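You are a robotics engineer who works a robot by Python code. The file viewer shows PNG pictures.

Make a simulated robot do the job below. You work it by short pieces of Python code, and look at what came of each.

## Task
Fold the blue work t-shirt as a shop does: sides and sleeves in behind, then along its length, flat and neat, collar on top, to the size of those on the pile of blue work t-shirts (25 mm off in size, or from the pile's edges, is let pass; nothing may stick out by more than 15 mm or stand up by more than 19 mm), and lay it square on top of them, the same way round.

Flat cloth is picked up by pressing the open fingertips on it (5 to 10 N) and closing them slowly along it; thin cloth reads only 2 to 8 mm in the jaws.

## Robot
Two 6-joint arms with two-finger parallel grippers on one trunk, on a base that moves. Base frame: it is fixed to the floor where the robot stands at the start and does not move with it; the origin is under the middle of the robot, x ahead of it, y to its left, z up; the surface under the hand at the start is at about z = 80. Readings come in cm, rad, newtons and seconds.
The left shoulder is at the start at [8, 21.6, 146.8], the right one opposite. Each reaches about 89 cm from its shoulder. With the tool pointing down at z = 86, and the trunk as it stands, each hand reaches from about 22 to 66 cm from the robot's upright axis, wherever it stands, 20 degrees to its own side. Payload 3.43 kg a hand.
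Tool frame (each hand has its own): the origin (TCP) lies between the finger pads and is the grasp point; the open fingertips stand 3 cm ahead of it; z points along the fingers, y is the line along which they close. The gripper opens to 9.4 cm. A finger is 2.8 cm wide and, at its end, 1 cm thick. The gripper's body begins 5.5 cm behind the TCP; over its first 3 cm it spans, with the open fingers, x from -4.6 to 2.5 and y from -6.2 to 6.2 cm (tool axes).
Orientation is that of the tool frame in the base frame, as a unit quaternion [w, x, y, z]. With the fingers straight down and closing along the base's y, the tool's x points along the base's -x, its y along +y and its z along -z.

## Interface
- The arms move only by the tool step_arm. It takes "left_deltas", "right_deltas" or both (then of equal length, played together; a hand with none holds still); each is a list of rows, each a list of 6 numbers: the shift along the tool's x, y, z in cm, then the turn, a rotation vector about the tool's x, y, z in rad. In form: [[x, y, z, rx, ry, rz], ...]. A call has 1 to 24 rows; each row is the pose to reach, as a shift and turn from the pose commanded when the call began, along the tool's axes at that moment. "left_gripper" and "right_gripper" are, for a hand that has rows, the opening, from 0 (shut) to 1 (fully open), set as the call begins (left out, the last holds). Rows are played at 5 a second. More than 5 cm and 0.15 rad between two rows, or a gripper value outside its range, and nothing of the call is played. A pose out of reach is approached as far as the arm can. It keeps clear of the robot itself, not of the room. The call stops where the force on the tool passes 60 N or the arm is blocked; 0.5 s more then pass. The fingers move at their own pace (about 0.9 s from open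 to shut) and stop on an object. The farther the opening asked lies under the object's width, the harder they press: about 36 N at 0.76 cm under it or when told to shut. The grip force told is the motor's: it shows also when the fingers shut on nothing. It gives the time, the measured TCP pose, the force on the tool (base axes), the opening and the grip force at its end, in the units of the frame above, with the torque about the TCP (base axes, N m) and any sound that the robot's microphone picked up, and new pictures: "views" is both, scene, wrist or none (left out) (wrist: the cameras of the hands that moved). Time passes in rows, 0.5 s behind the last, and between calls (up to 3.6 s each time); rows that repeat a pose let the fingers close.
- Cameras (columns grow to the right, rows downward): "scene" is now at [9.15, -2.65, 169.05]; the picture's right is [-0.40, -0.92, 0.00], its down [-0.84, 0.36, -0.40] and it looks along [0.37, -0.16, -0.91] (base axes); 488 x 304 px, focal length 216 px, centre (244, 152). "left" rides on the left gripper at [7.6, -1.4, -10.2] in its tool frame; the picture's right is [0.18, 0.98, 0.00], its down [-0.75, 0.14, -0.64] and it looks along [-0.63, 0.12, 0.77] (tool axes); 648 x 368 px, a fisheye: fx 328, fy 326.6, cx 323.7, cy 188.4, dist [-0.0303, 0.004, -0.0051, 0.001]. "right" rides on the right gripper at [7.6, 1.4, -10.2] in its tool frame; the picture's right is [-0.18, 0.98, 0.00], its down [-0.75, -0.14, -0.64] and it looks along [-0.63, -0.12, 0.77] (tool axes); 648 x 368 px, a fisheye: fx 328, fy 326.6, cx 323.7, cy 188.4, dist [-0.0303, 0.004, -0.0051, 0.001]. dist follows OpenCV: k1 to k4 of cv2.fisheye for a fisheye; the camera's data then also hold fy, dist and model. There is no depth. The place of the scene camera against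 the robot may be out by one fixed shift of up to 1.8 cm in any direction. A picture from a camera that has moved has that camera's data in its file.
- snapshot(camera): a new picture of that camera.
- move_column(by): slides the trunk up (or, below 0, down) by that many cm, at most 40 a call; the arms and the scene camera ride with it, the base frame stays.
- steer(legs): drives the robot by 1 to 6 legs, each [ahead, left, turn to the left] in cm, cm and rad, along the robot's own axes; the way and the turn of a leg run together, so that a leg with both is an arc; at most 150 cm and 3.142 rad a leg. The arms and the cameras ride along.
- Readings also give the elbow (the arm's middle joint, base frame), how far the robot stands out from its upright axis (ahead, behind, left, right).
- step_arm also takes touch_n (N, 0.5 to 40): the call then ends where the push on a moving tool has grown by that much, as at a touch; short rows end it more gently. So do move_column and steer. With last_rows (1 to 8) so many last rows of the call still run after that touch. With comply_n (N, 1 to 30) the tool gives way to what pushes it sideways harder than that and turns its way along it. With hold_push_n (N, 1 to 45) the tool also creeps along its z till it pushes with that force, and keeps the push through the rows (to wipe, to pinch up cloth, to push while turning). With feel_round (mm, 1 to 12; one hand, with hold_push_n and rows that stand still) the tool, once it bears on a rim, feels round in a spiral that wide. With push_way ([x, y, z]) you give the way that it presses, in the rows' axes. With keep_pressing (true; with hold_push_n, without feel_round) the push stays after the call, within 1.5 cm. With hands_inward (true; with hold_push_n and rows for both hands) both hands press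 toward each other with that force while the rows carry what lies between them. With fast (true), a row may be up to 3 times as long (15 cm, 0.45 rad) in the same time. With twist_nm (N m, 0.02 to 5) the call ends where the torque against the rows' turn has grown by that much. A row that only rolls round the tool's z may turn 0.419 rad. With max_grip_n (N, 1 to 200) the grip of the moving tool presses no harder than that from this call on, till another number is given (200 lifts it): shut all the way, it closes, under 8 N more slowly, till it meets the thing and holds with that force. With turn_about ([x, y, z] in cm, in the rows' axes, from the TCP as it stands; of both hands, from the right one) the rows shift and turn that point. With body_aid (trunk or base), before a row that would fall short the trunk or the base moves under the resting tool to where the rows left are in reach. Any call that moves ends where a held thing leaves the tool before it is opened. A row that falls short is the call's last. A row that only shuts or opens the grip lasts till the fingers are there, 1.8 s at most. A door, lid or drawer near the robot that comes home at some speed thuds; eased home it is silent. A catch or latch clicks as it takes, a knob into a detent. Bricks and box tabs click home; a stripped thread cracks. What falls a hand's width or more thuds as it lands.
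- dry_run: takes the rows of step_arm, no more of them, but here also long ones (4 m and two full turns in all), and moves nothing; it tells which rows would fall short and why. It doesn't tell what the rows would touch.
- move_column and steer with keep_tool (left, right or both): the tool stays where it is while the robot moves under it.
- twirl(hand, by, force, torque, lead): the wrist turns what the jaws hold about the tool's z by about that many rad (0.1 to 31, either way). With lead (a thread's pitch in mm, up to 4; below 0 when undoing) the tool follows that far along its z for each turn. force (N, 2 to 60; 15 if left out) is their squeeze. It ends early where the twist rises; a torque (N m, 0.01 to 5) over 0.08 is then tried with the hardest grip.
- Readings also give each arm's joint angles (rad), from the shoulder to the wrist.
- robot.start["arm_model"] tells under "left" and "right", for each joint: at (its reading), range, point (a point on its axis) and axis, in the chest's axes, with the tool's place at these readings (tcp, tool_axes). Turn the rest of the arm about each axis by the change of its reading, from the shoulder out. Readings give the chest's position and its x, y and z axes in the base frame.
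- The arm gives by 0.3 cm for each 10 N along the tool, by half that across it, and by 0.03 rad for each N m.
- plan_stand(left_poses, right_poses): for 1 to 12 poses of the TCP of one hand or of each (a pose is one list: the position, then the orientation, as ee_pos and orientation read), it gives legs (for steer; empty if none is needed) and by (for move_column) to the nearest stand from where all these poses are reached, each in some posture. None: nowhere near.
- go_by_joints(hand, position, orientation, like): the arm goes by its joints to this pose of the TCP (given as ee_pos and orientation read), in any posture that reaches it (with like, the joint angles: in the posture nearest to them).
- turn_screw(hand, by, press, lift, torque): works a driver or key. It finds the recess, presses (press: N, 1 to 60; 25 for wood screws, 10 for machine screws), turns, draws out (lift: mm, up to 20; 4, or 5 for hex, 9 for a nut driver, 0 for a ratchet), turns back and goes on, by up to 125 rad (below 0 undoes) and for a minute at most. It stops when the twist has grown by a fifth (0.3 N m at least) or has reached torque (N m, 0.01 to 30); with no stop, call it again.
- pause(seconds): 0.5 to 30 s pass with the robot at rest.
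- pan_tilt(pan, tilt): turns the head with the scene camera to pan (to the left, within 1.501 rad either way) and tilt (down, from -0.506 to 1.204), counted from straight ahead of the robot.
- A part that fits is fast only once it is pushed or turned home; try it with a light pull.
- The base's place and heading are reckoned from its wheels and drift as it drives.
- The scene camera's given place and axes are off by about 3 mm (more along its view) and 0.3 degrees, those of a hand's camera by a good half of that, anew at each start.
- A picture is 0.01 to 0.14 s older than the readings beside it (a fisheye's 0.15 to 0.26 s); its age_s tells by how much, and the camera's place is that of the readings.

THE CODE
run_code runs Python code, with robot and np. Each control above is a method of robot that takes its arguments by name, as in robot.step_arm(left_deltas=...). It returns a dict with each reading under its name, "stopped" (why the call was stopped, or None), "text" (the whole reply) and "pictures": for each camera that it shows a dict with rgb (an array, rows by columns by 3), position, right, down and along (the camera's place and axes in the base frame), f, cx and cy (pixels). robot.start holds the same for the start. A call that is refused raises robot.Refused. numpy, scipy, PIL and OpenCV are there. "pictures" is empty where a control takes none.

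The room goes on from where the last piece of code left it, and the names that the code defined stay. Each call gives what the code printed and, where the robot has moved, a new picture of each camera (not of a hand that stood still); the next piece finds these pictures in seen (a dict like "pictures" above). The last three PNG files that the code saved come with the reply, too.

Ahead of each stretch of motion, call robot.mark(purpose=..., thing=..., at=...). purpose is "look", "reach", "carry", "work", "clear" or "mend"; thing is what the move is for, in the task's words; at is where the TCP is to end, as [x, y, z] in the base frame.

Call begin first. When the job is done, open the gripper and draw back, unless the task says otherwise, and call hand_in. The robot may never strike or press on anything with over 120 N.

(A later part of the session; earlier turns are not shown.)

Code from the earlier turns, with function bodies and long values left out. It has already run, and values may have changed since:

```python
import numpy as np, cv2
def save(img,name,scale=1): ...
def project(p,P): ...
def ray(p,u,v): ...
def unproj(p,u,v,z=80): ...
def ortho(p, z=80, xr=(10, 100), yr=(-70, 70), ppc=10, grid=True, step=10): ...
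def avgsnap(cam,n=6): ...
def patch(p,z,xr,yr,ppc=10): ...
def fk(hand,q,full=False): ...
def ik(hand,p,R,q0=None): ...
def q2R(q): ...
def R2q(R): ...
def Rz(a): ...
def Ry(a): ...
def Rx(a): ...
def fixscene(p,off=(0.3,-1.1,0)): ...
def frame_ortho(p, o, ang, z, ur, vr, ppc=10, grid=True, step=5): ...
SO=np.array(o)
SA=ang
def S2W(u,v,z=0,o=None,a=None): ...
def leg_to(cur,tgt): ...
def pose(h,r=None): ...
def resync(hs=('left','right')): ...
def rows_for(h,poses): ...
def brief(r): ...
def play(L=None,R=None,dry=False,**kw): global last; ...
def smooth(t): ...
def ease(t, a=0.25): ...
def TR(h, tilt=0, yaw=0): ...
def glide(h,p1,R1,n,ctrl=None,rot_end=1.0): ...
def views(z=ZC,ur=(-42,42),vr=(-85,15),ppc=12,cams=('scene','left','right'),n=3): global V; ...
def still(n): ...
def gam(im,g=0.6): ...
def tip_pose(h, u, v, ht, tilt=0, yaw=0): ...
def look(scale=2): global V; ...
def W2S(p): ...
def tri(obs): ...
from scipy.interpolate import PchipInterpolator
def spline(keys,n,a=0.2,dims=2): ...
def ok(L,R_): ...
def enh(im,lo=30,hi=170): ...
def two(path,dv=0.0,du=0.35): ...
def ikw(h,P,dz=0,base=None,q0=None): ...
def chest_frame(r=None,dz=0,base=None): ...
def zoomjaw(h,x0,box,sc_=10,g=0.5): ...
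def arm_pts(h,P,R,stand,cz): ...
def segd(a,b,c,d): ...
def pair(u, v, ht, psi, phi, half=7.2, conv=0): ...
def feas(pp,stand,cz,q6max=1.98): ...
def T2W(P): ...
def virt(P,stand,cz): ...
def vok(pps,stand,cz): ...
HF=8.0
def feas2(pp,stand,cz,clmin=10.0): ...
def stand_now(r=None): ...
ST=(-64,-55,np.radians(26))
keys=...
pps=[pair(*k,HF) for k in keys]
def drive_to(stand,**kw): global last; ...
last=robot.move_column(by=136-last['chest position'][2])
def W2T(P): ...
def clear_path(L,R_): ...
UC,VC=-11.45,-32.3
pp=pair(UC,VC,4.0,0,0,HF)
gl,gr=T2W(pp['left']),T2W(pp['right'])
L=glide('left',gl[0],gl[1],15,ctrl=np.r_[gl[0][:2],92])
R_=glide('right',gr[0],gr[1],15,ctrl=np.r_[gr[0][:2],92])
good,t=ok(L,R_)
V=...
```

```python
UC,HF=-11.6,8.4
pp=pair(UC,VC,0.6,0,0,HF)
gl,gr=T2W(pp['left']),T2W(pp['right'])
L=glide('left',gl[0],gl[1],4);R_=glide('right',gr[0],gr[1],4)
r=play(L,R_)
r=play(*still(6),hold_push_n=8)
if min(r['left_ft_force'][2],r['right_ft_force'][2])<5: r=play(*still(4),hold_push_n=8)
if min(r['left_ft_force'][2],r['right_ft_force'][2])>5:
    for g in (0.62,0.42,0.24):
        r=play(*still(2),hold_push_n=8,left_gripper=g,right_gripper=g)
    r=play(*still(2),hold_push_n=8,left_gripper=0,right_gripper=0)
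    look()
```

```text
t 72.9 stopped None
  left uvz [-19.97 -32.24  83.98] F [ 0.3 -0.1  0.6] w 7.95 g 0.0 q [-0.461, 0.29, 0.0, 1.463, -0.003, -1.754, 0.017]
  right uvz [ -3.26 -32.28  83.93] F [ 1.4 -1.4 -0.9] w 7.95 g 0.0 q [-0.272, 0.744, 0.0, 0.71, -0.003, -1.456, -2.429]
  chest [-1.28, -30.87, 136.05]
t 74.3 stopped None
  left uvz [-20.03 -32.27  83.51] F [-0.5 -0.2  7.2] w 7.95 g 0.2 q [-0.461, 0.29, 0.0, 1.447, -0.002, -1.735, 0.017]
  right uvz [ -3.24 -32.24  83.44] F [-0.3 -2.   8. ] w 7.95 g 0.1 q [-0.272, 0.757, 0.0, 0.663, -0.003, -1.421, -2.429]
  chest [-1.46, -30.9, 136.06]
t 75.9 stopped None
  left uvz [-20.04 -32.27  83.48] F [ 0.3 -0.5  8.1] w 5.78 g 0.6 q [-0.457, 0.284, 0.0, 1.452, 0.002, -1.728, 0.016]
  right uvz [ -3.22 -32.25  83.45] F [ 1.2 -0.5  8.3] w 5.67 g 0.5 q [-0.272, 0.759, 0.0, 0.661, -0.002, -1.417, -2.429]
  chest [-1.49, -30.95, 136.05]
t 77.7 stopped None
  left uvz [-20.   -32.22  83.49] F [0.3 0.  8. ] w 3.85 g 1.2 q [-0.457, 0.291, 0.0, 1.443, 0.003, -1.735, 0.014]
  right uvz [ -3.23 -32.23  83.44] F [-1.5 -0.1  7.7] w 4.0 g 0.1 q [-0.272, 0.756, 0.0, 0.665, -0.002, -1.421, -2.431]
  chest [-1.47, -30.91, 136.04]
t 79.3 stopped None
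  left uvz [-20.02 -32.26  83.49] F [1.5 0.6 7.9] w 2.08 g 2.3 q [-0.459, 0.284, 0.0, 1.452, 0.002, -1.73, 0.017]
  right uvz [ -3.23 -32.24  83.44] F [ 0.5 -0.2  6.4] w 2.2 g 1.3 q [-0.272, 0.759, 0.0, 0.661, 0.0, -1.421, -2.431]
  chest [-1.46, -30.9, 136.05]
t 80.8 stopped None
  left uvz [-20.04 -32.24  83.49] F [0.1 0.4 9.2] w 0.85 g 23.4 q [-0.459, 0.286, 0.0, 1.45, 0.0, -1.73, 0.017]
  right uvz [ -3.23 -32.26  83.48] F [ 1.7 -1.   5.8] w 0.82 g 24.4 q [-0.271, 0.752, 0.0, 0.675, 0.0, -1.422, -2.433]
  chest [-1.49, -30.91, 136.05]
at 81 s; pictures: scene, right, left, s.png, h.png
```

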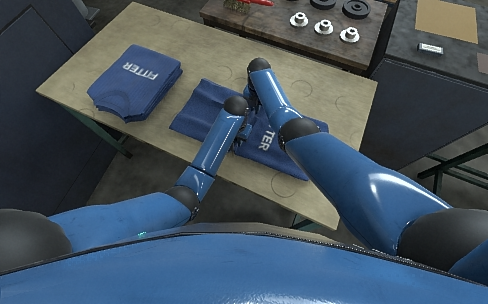

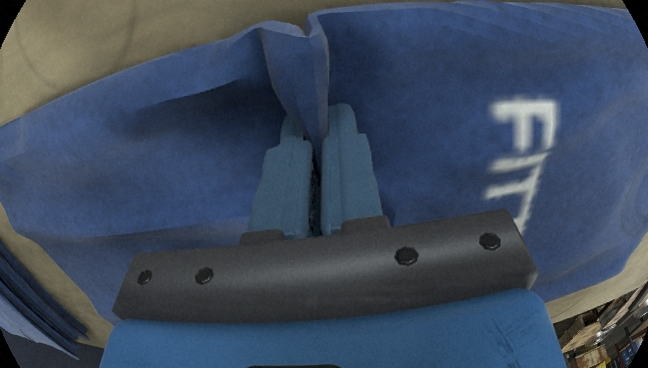

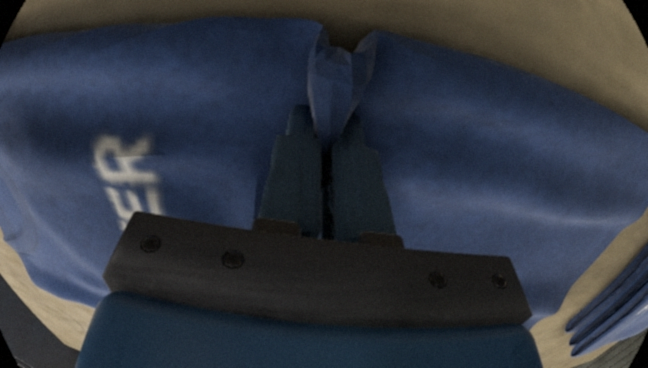

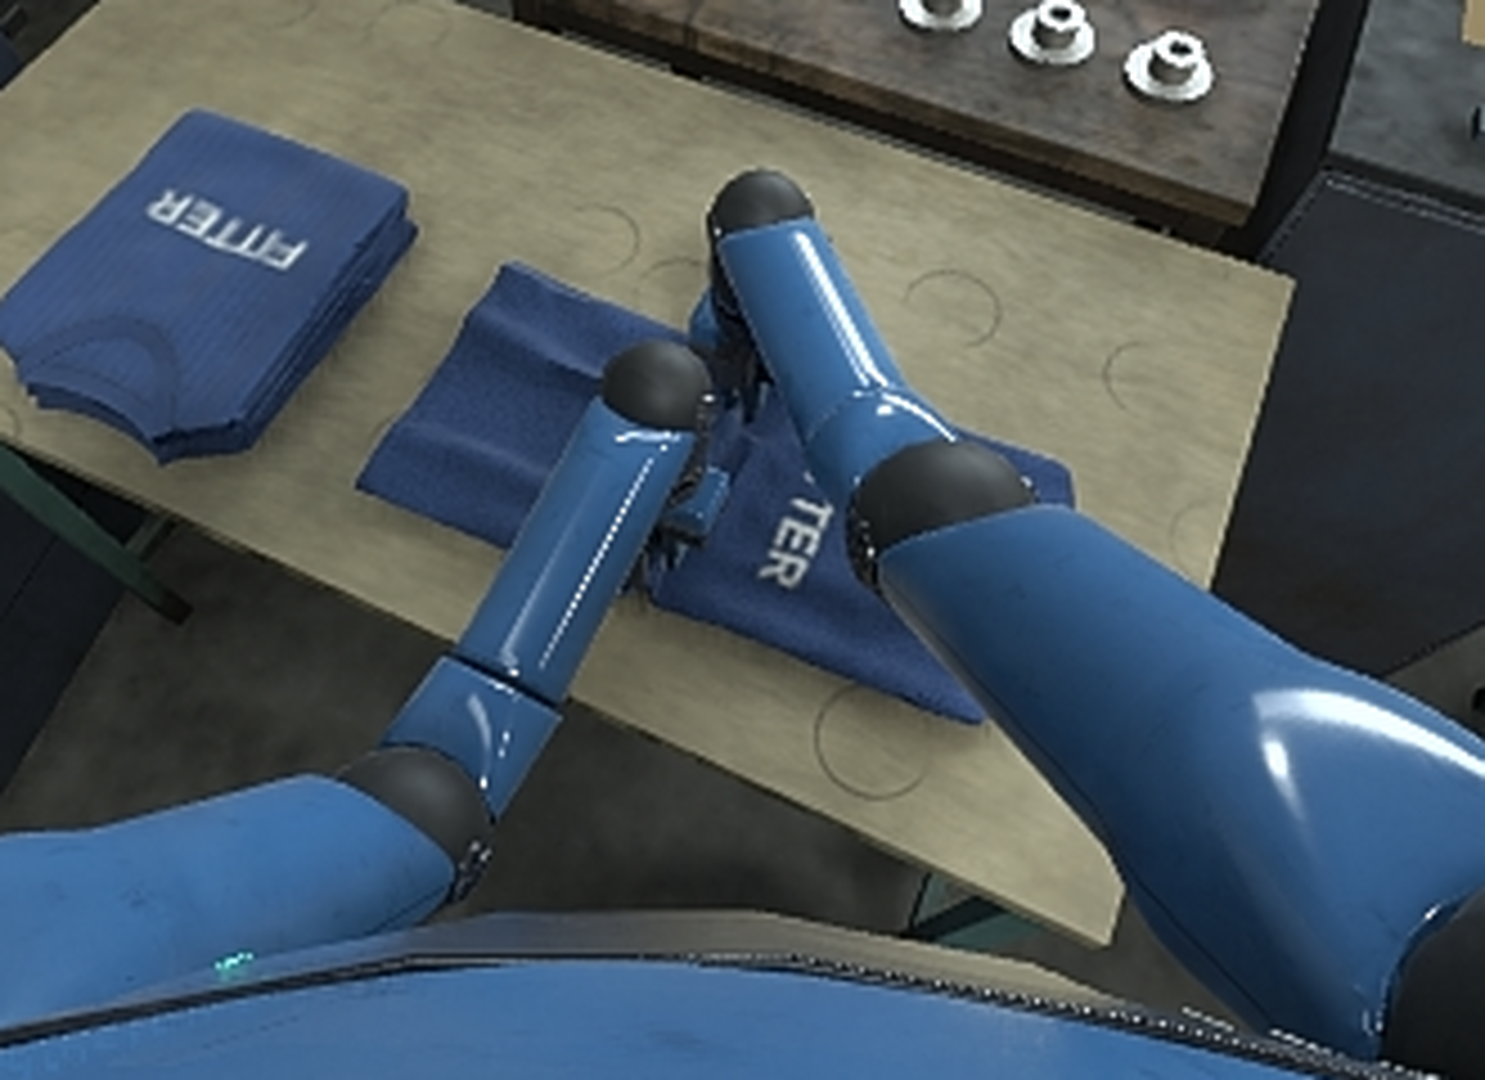

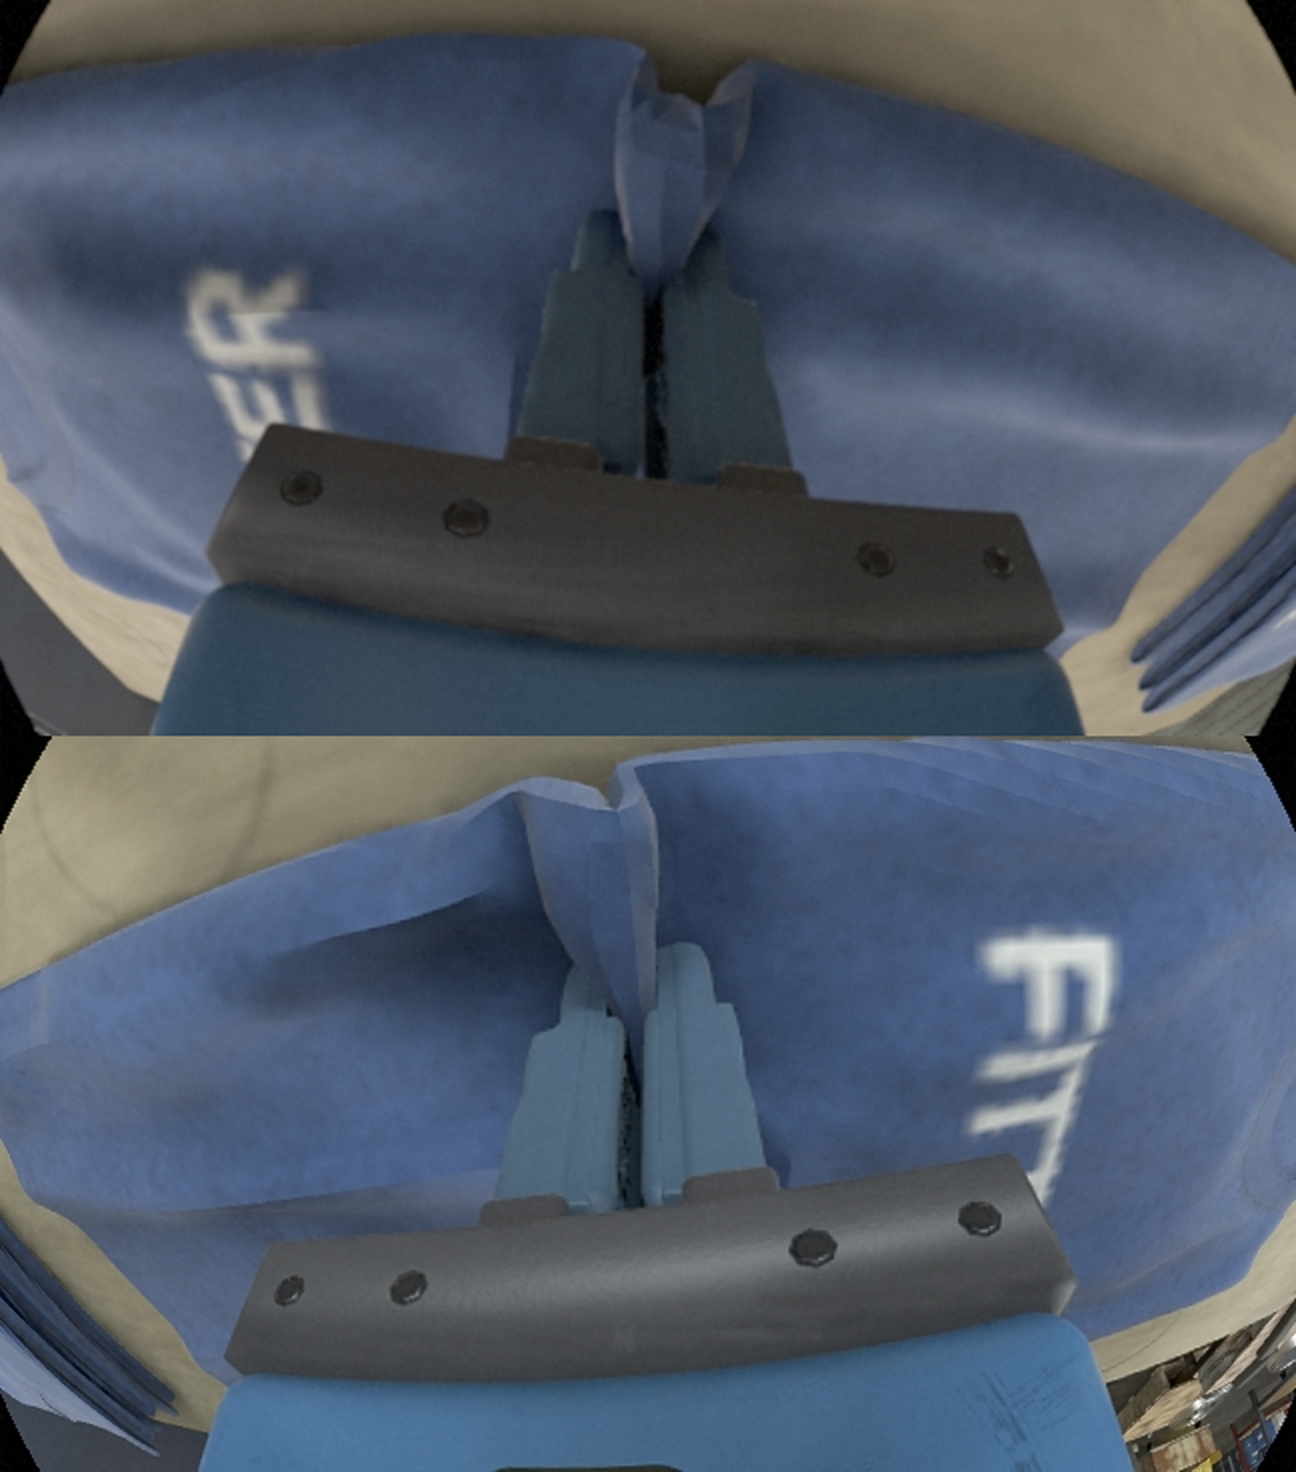

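```python
def pairs(path):
    pps=[pair(*k,HF) for k in path]
    return [T2W(p['left']) for p in pps],[T2W(p['right']) for p in pps]
robot.mark(purpose='work',thing='blue work t-shirt: fold along its length',at=[float(x) for x in S2W(-15,-25,124)])
path=spline([(UC,VC,0.2,0,0),(UC,VC-2.5,3.8,-1.5,0),(UC,VC-7,8.5,-6,0)],8,dims=3)
L,R_=pairs(path);print(clear_path(L,R_));good,t=ok(L,R_);print(t)
if good:
    r=play(L,R_)
    V1={c:avgsnap(c,2) for c in ('left','right')}
    save(np.vstack([gam(V1['left']['rgb'],0.7),gam(V1['right']['rgb'],0.8)]),'h1.png',1.5)
    last=robot.move_column(by=150.5-last['chest position'][2]);brief(last);resync()
    look()
```

```text
[11.3, 11.1, 10.9, 10.8, 10.8, 10.8, 10.9, 10.9]
every row is in reach
t 83.1 stopped None
  left uvz [-19.79 -38.37  91.52] F [-1.1  2.2 -0.6] w 0.85 g 22.5 q [-0.59, 0.351, 0.0, 1.614, 0.007, -1.97, 0.049]
  right uvz [ -3.26 -40.19  91.41] F [ 1.  -0.7  0. ] w 0.8 g 23.0 q [-0.161, 0.548, 0.0, 1.293, -0.005, -1.848, -2.443]
  chest [-1.27, -30.85, 136.05]
t 85.5 stopped None
  left uvz [-19.87 -38.42 105.87] F [ 0.1 -1.7 -1.2] w 0.85 g 22.3 q [-0.59, 0.347, 0.0, 1.616, 0.007, -1.972, 0.051]
  right uvz [ -3.25 -40.16 105.82] F [-0.6  0.7 -1.4] w 0.8 g 23.2 q [-0.161, 0.55, 0.0, 1.29, 0.0, -1.85, -2.44]
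  chest [-1.26, -30.86, 150.42]
at 87 s; pictures: scene, right, left, h1.png, s.png, h.png
```

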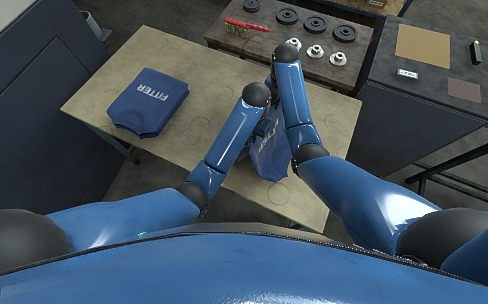

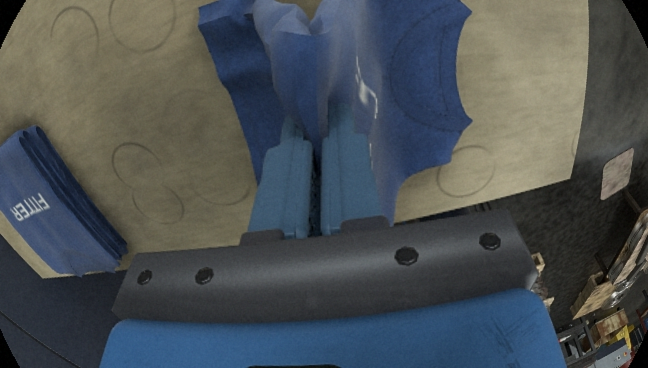

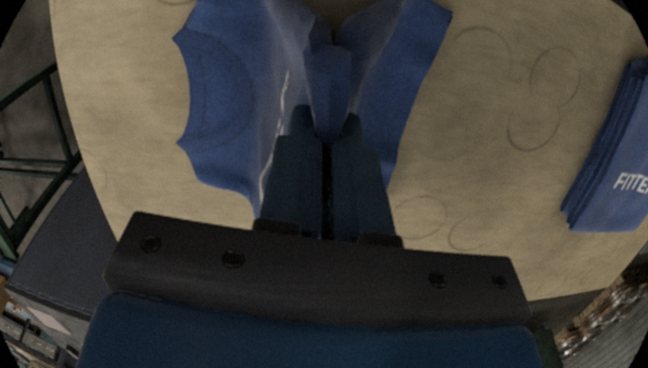

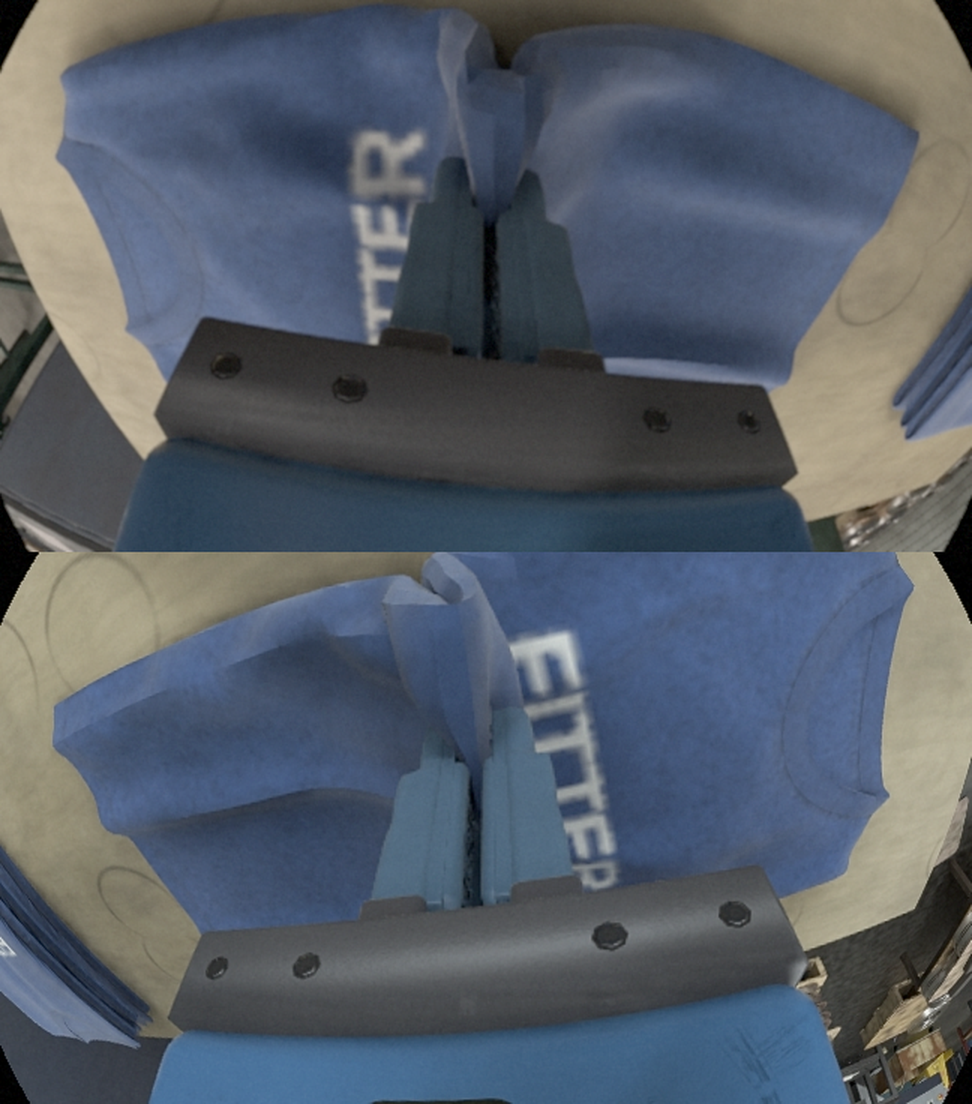

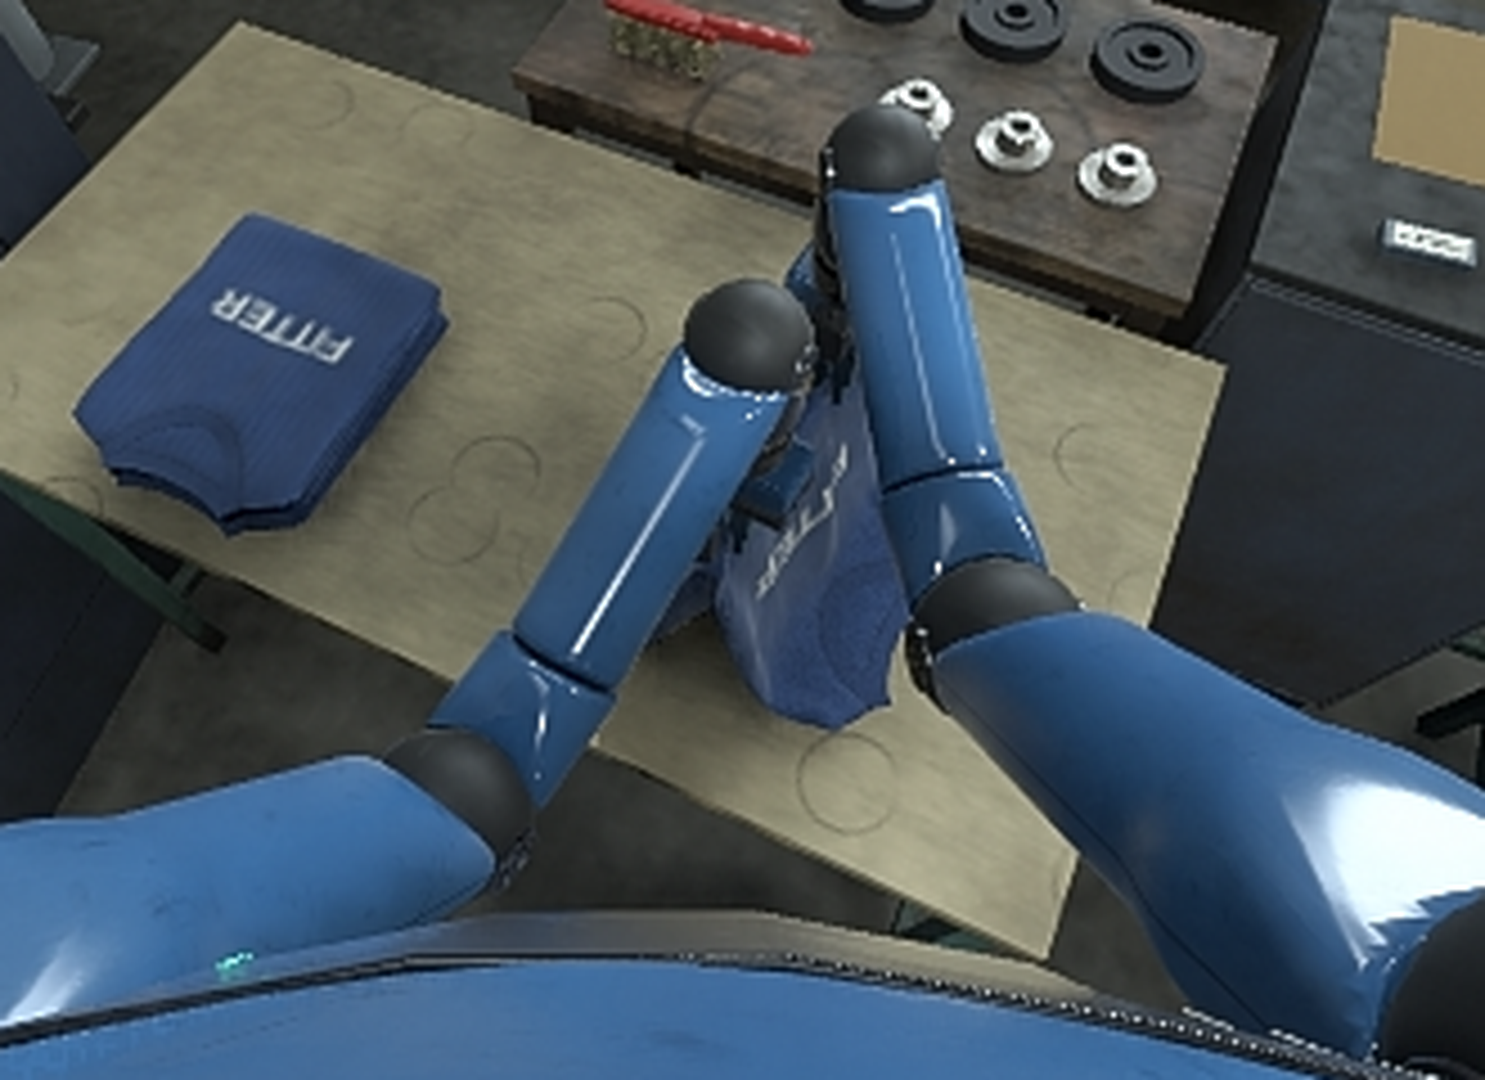

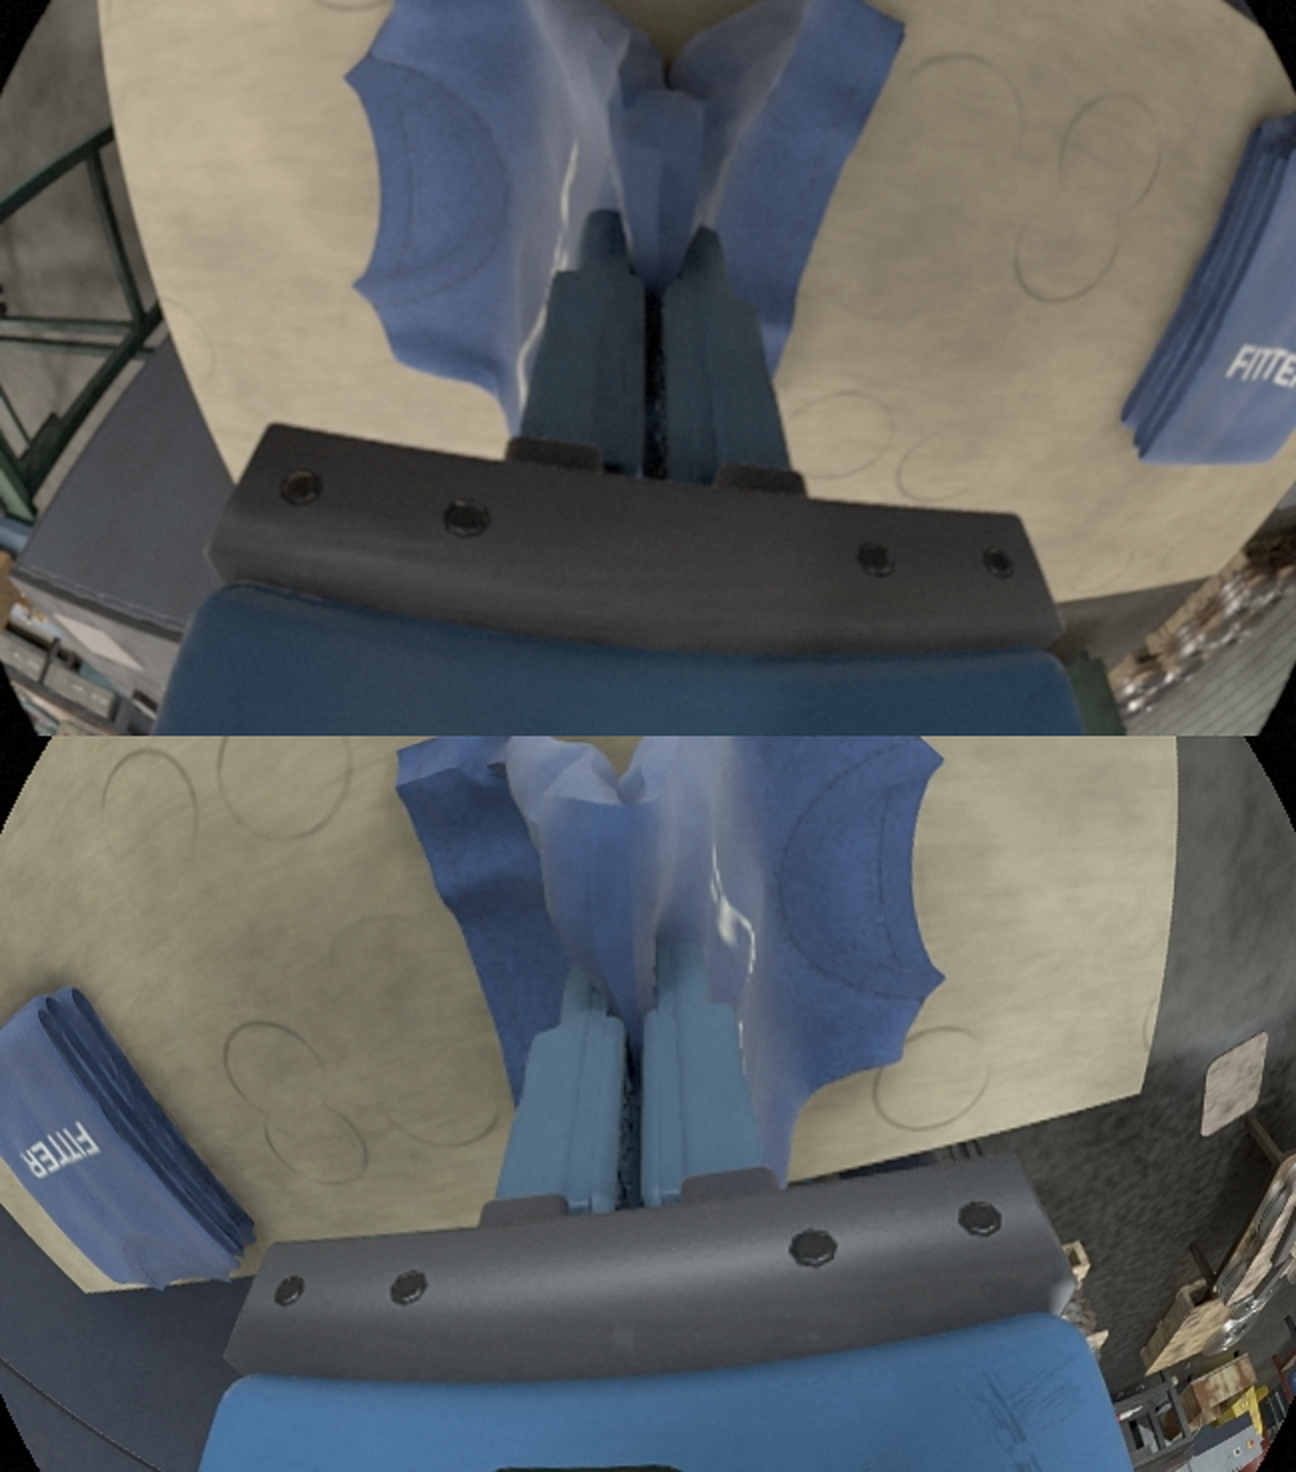

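```python
st_,cz=stand_now();th=np.degrees(st_[2]);print(st_,th,cz)
XH=49
ue,ve=st_[0]+XH*np.cos(st_[2]),st_[1]+XH*np.sin(st_[2])
keys=[(UC,VC-7,22.5,-6,0),(-11.3,-39.5,25,-13,15),(-11,-39.5,28,-22,28),(-11,-38.8,34,-35,40),(-13.5,-36.8,39.5,-50,44),(ue,ve,42,-90+th,44)]
K=np.array(keys);d=np.r_[0,np.cumsum(np.sqrt(np.sum(np.diff(K[:,:3],axis=0)**2,1)+0.3**2*np.sum(np.diff(K[:,3:],axis=0)**2,1)))]
f=PchipInterpolator(d/d[-1],K);n=22
path=[tuple(f(float(np.clip(ease(i/n,0.25),0,1)))) for i in range(1,n+1)]
L,R_=pairs(path);print(clear_path(L,R_));good,t=ok(L,R_);print(t)
print([bool(feas(pair(*k,HF),st_,cz,2.0)[0]) for k in path])
if good:
    r=play(L,R_);look()
```

```text
(np.float64(-63.82172457558155), np.float64(-54.16060073705434), np.float64(0.43854027987086247)) 25.12650718308635 150.41999999999996
[10.9, 11.0, 11.1, 11.2, 11.5, 11.9, 12.3, 12.9, 13.4, 14.0, 14.6, 15.2, 15.8, 16.3, 16.6, 16.8, 16.8, 16.8, 16.8, 16.8, 16.8, 16.8]
every row is in reach
[True, True, True, True, False, False, True, True, True, True, True, True, True, True, True, True, True, True, True, True, True, True]
t 92.0 stopped None
  left uvz [-24.9  -26.63 124.68] F [ 0.4 -2.2  2. ] w 0.8 g 20.8 q [-0.492, 0.11, 0.0, 2.457, -0.353, -1.845, -1.3]
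  right uvz [-17.79 -41.76 124.6 ] F [ 2.  -0.6 -0.3] w 0.78 g 22.5 q [-0.494, 0.105, 0.0, 2.456, -0.354, -1.836, -1.299]
  chest [-1.27, -30.87, 150.42]
at 92 s; pictures: scene, right, left, s.png, h.png
```

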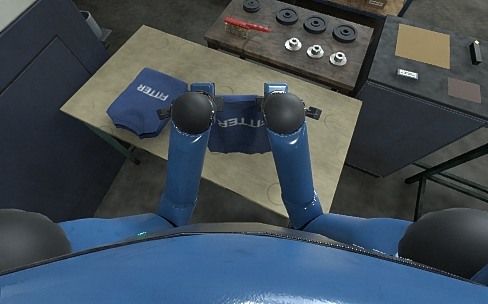

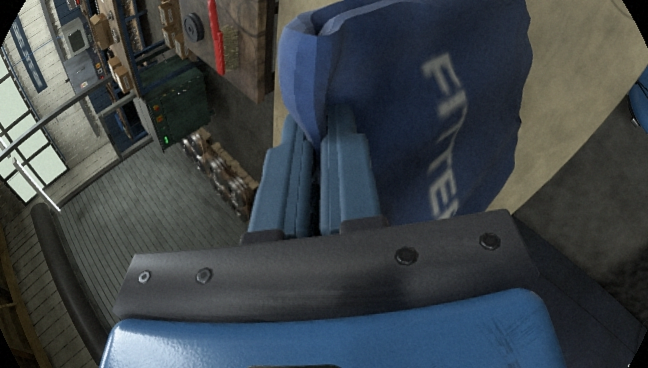

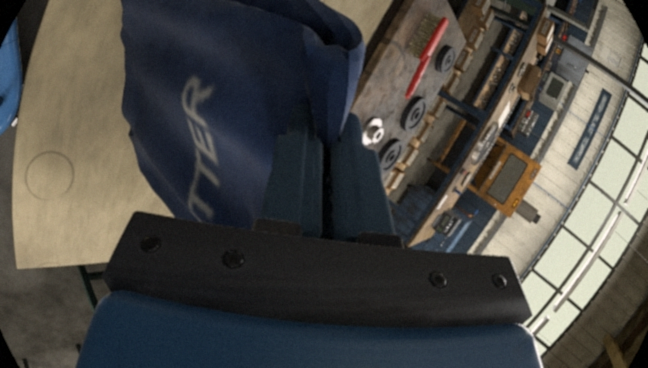

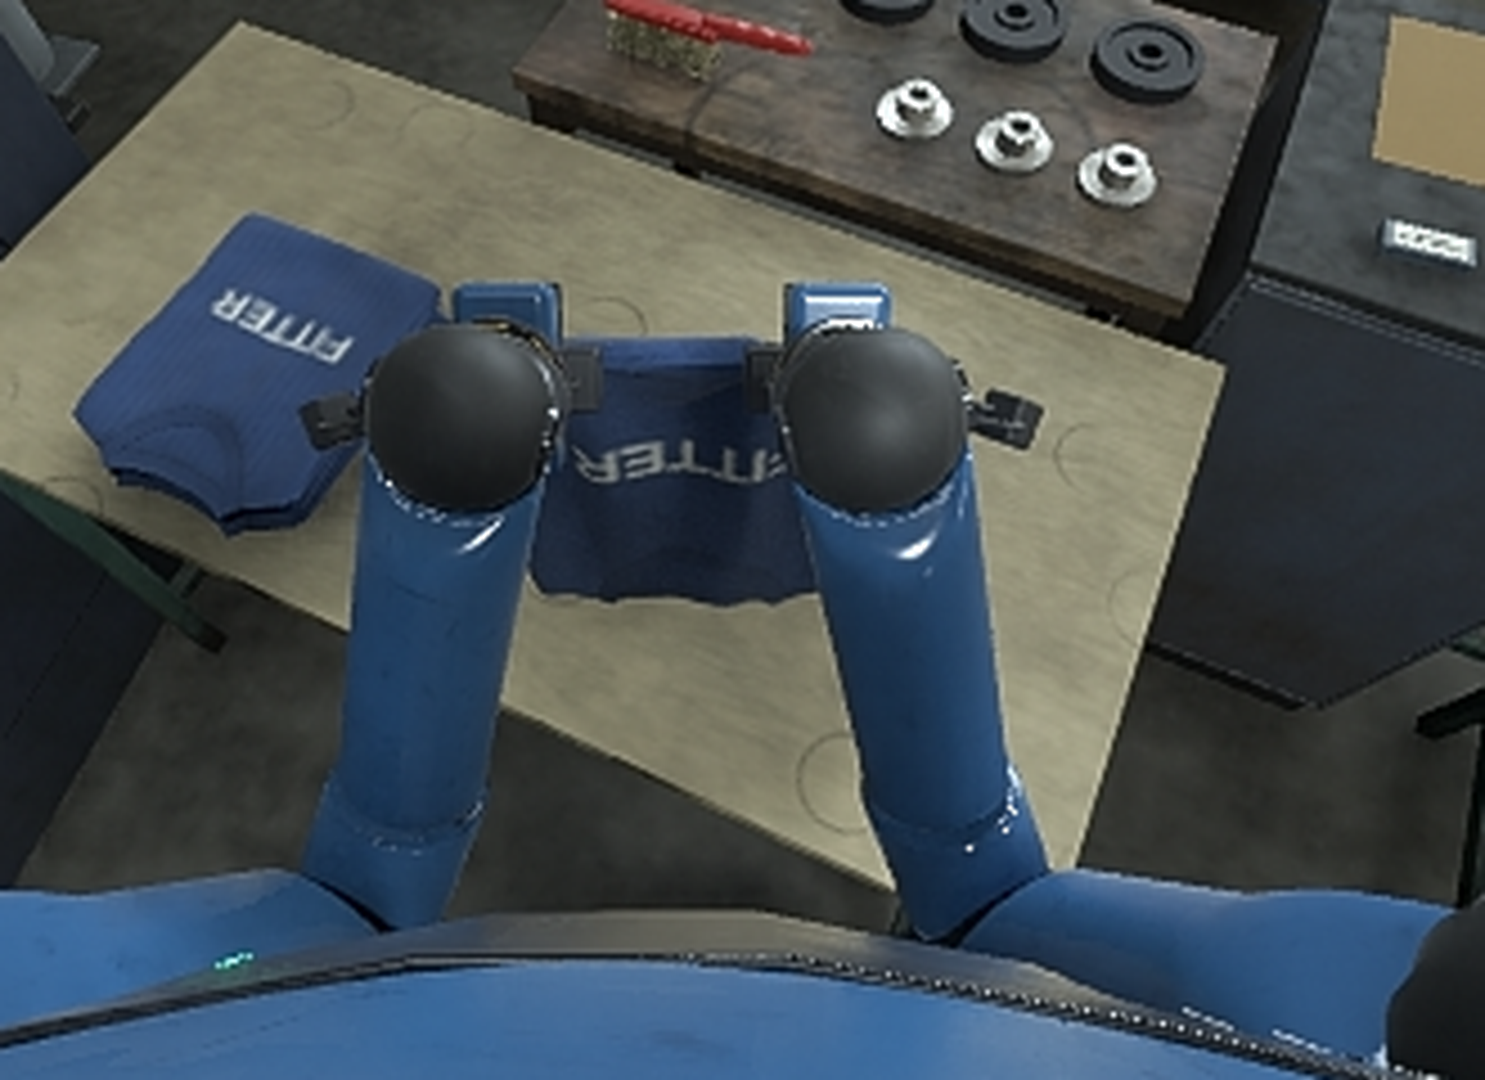

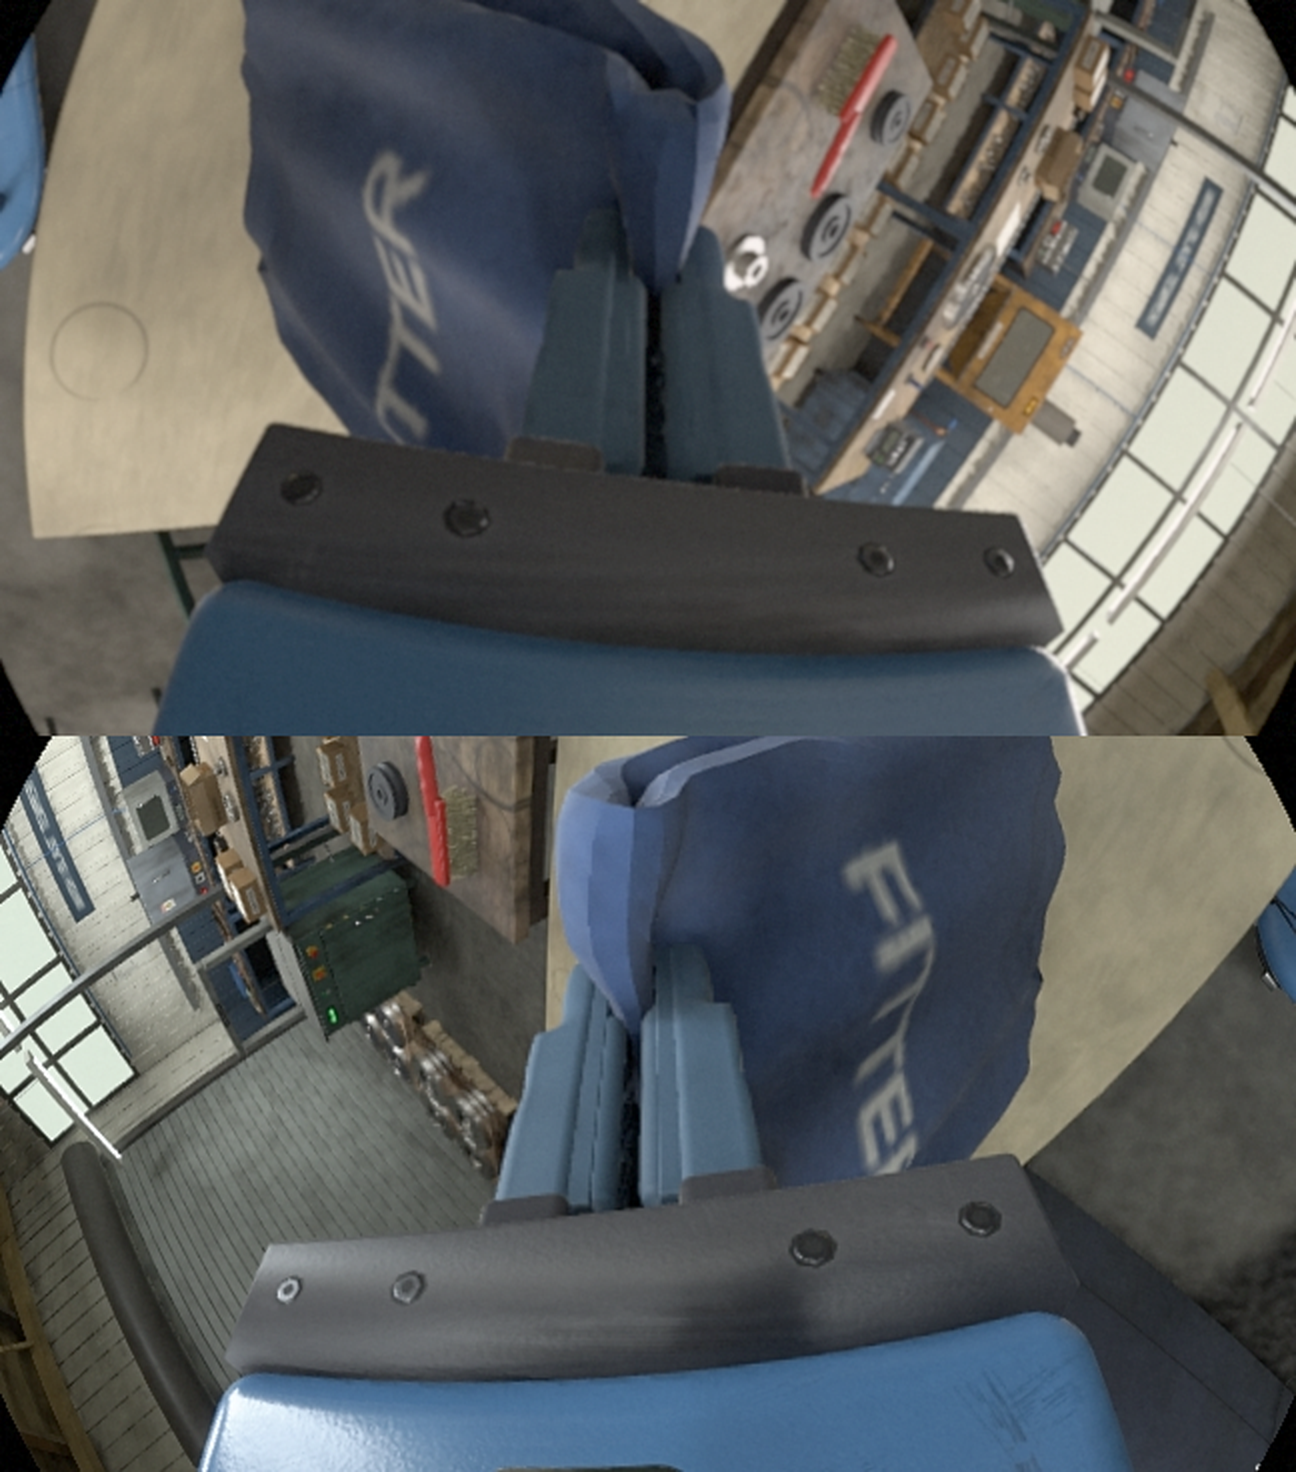

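```python
def fixscene(p,off=(0.3,-1.1,0)):
    q=dict(p);rt=np.asarray(p['right']);a=np.arctan2(rt[1],rt[0])+np.pi/2-(last['head pan, tilt'][0] if abs(np.arctan2(rt[1],rt[0])+np.pi/2+0.407)>0.01 else -0.407)
    q['position']=np.asarray(p['position'])+Rz(a)@np.array(off);return q
ims=[gam(frame_ortho(p,SO,SA,0,(-150,10),(-100,110),3.2,step=20),0.6) for p in (fixscene(V['scene']),V['right'],V['left'],V1['right'])]
save(np.vstack([np.hstack(ims[:2]),np.hstack(ims[2:])]),'a.png')
VH=V
```

```text
at 92 s; pictures: a.png
```

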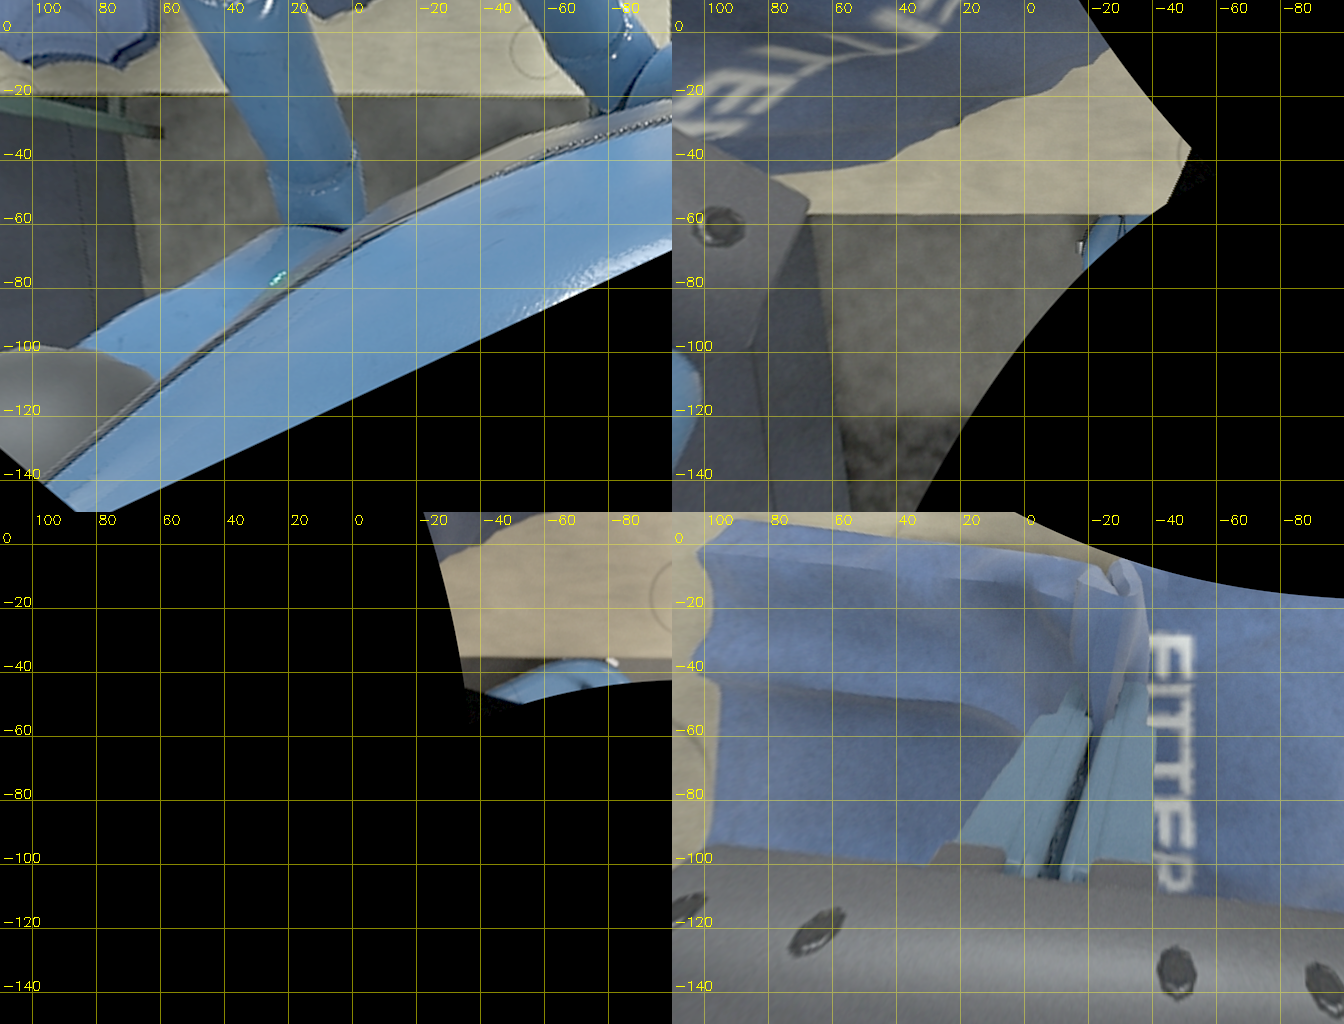

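```python
robot.mark(purpose='carry',thing='folded blue work t-shirt to the pile',at=[float(x) for x in S2W(2,30,89)])
drive_to((-83.0,17.5,0.0))
V={c:avgsnap(c,6) for c in ('scene','left','right')}
save(gam(frame_ortho(fixscene(V['scene']),SO,SA,80.3,(-45,42),(-60,70),11),0.8),'a.png')
save(V['scene']['rgb'][20:260,90:420],'s.png',4.5)
```

```text
leg [-3.146 74.723 -0.439]
t 97.4 stopped None
  left uvz [-35.37  22.44 124.7 ] F [ 0.1 -1.4  2.7] w 0.8 g 20.4 q [-0.492, 0.11, 0.0, 2.457, -0.353, -1.845, -1.3]
  right uvz [-35.39   5.71 124.57] F [ 1.1  0.2 -2.1] w 0.78 g 22.3 q [-0.494, 0.103, 0.0, 2.456, -0.353, -1.834, -1.299]
  chest [-8.62, 39.41, 150.42]
((np.float64(-82.32189854562397), np.float64(14.02873906821261), np.float64(-0.0002217958446124324)), np.float64(150.41999999999996))
at 98 s; pictures: scene, right, left, a.png, s.png
```

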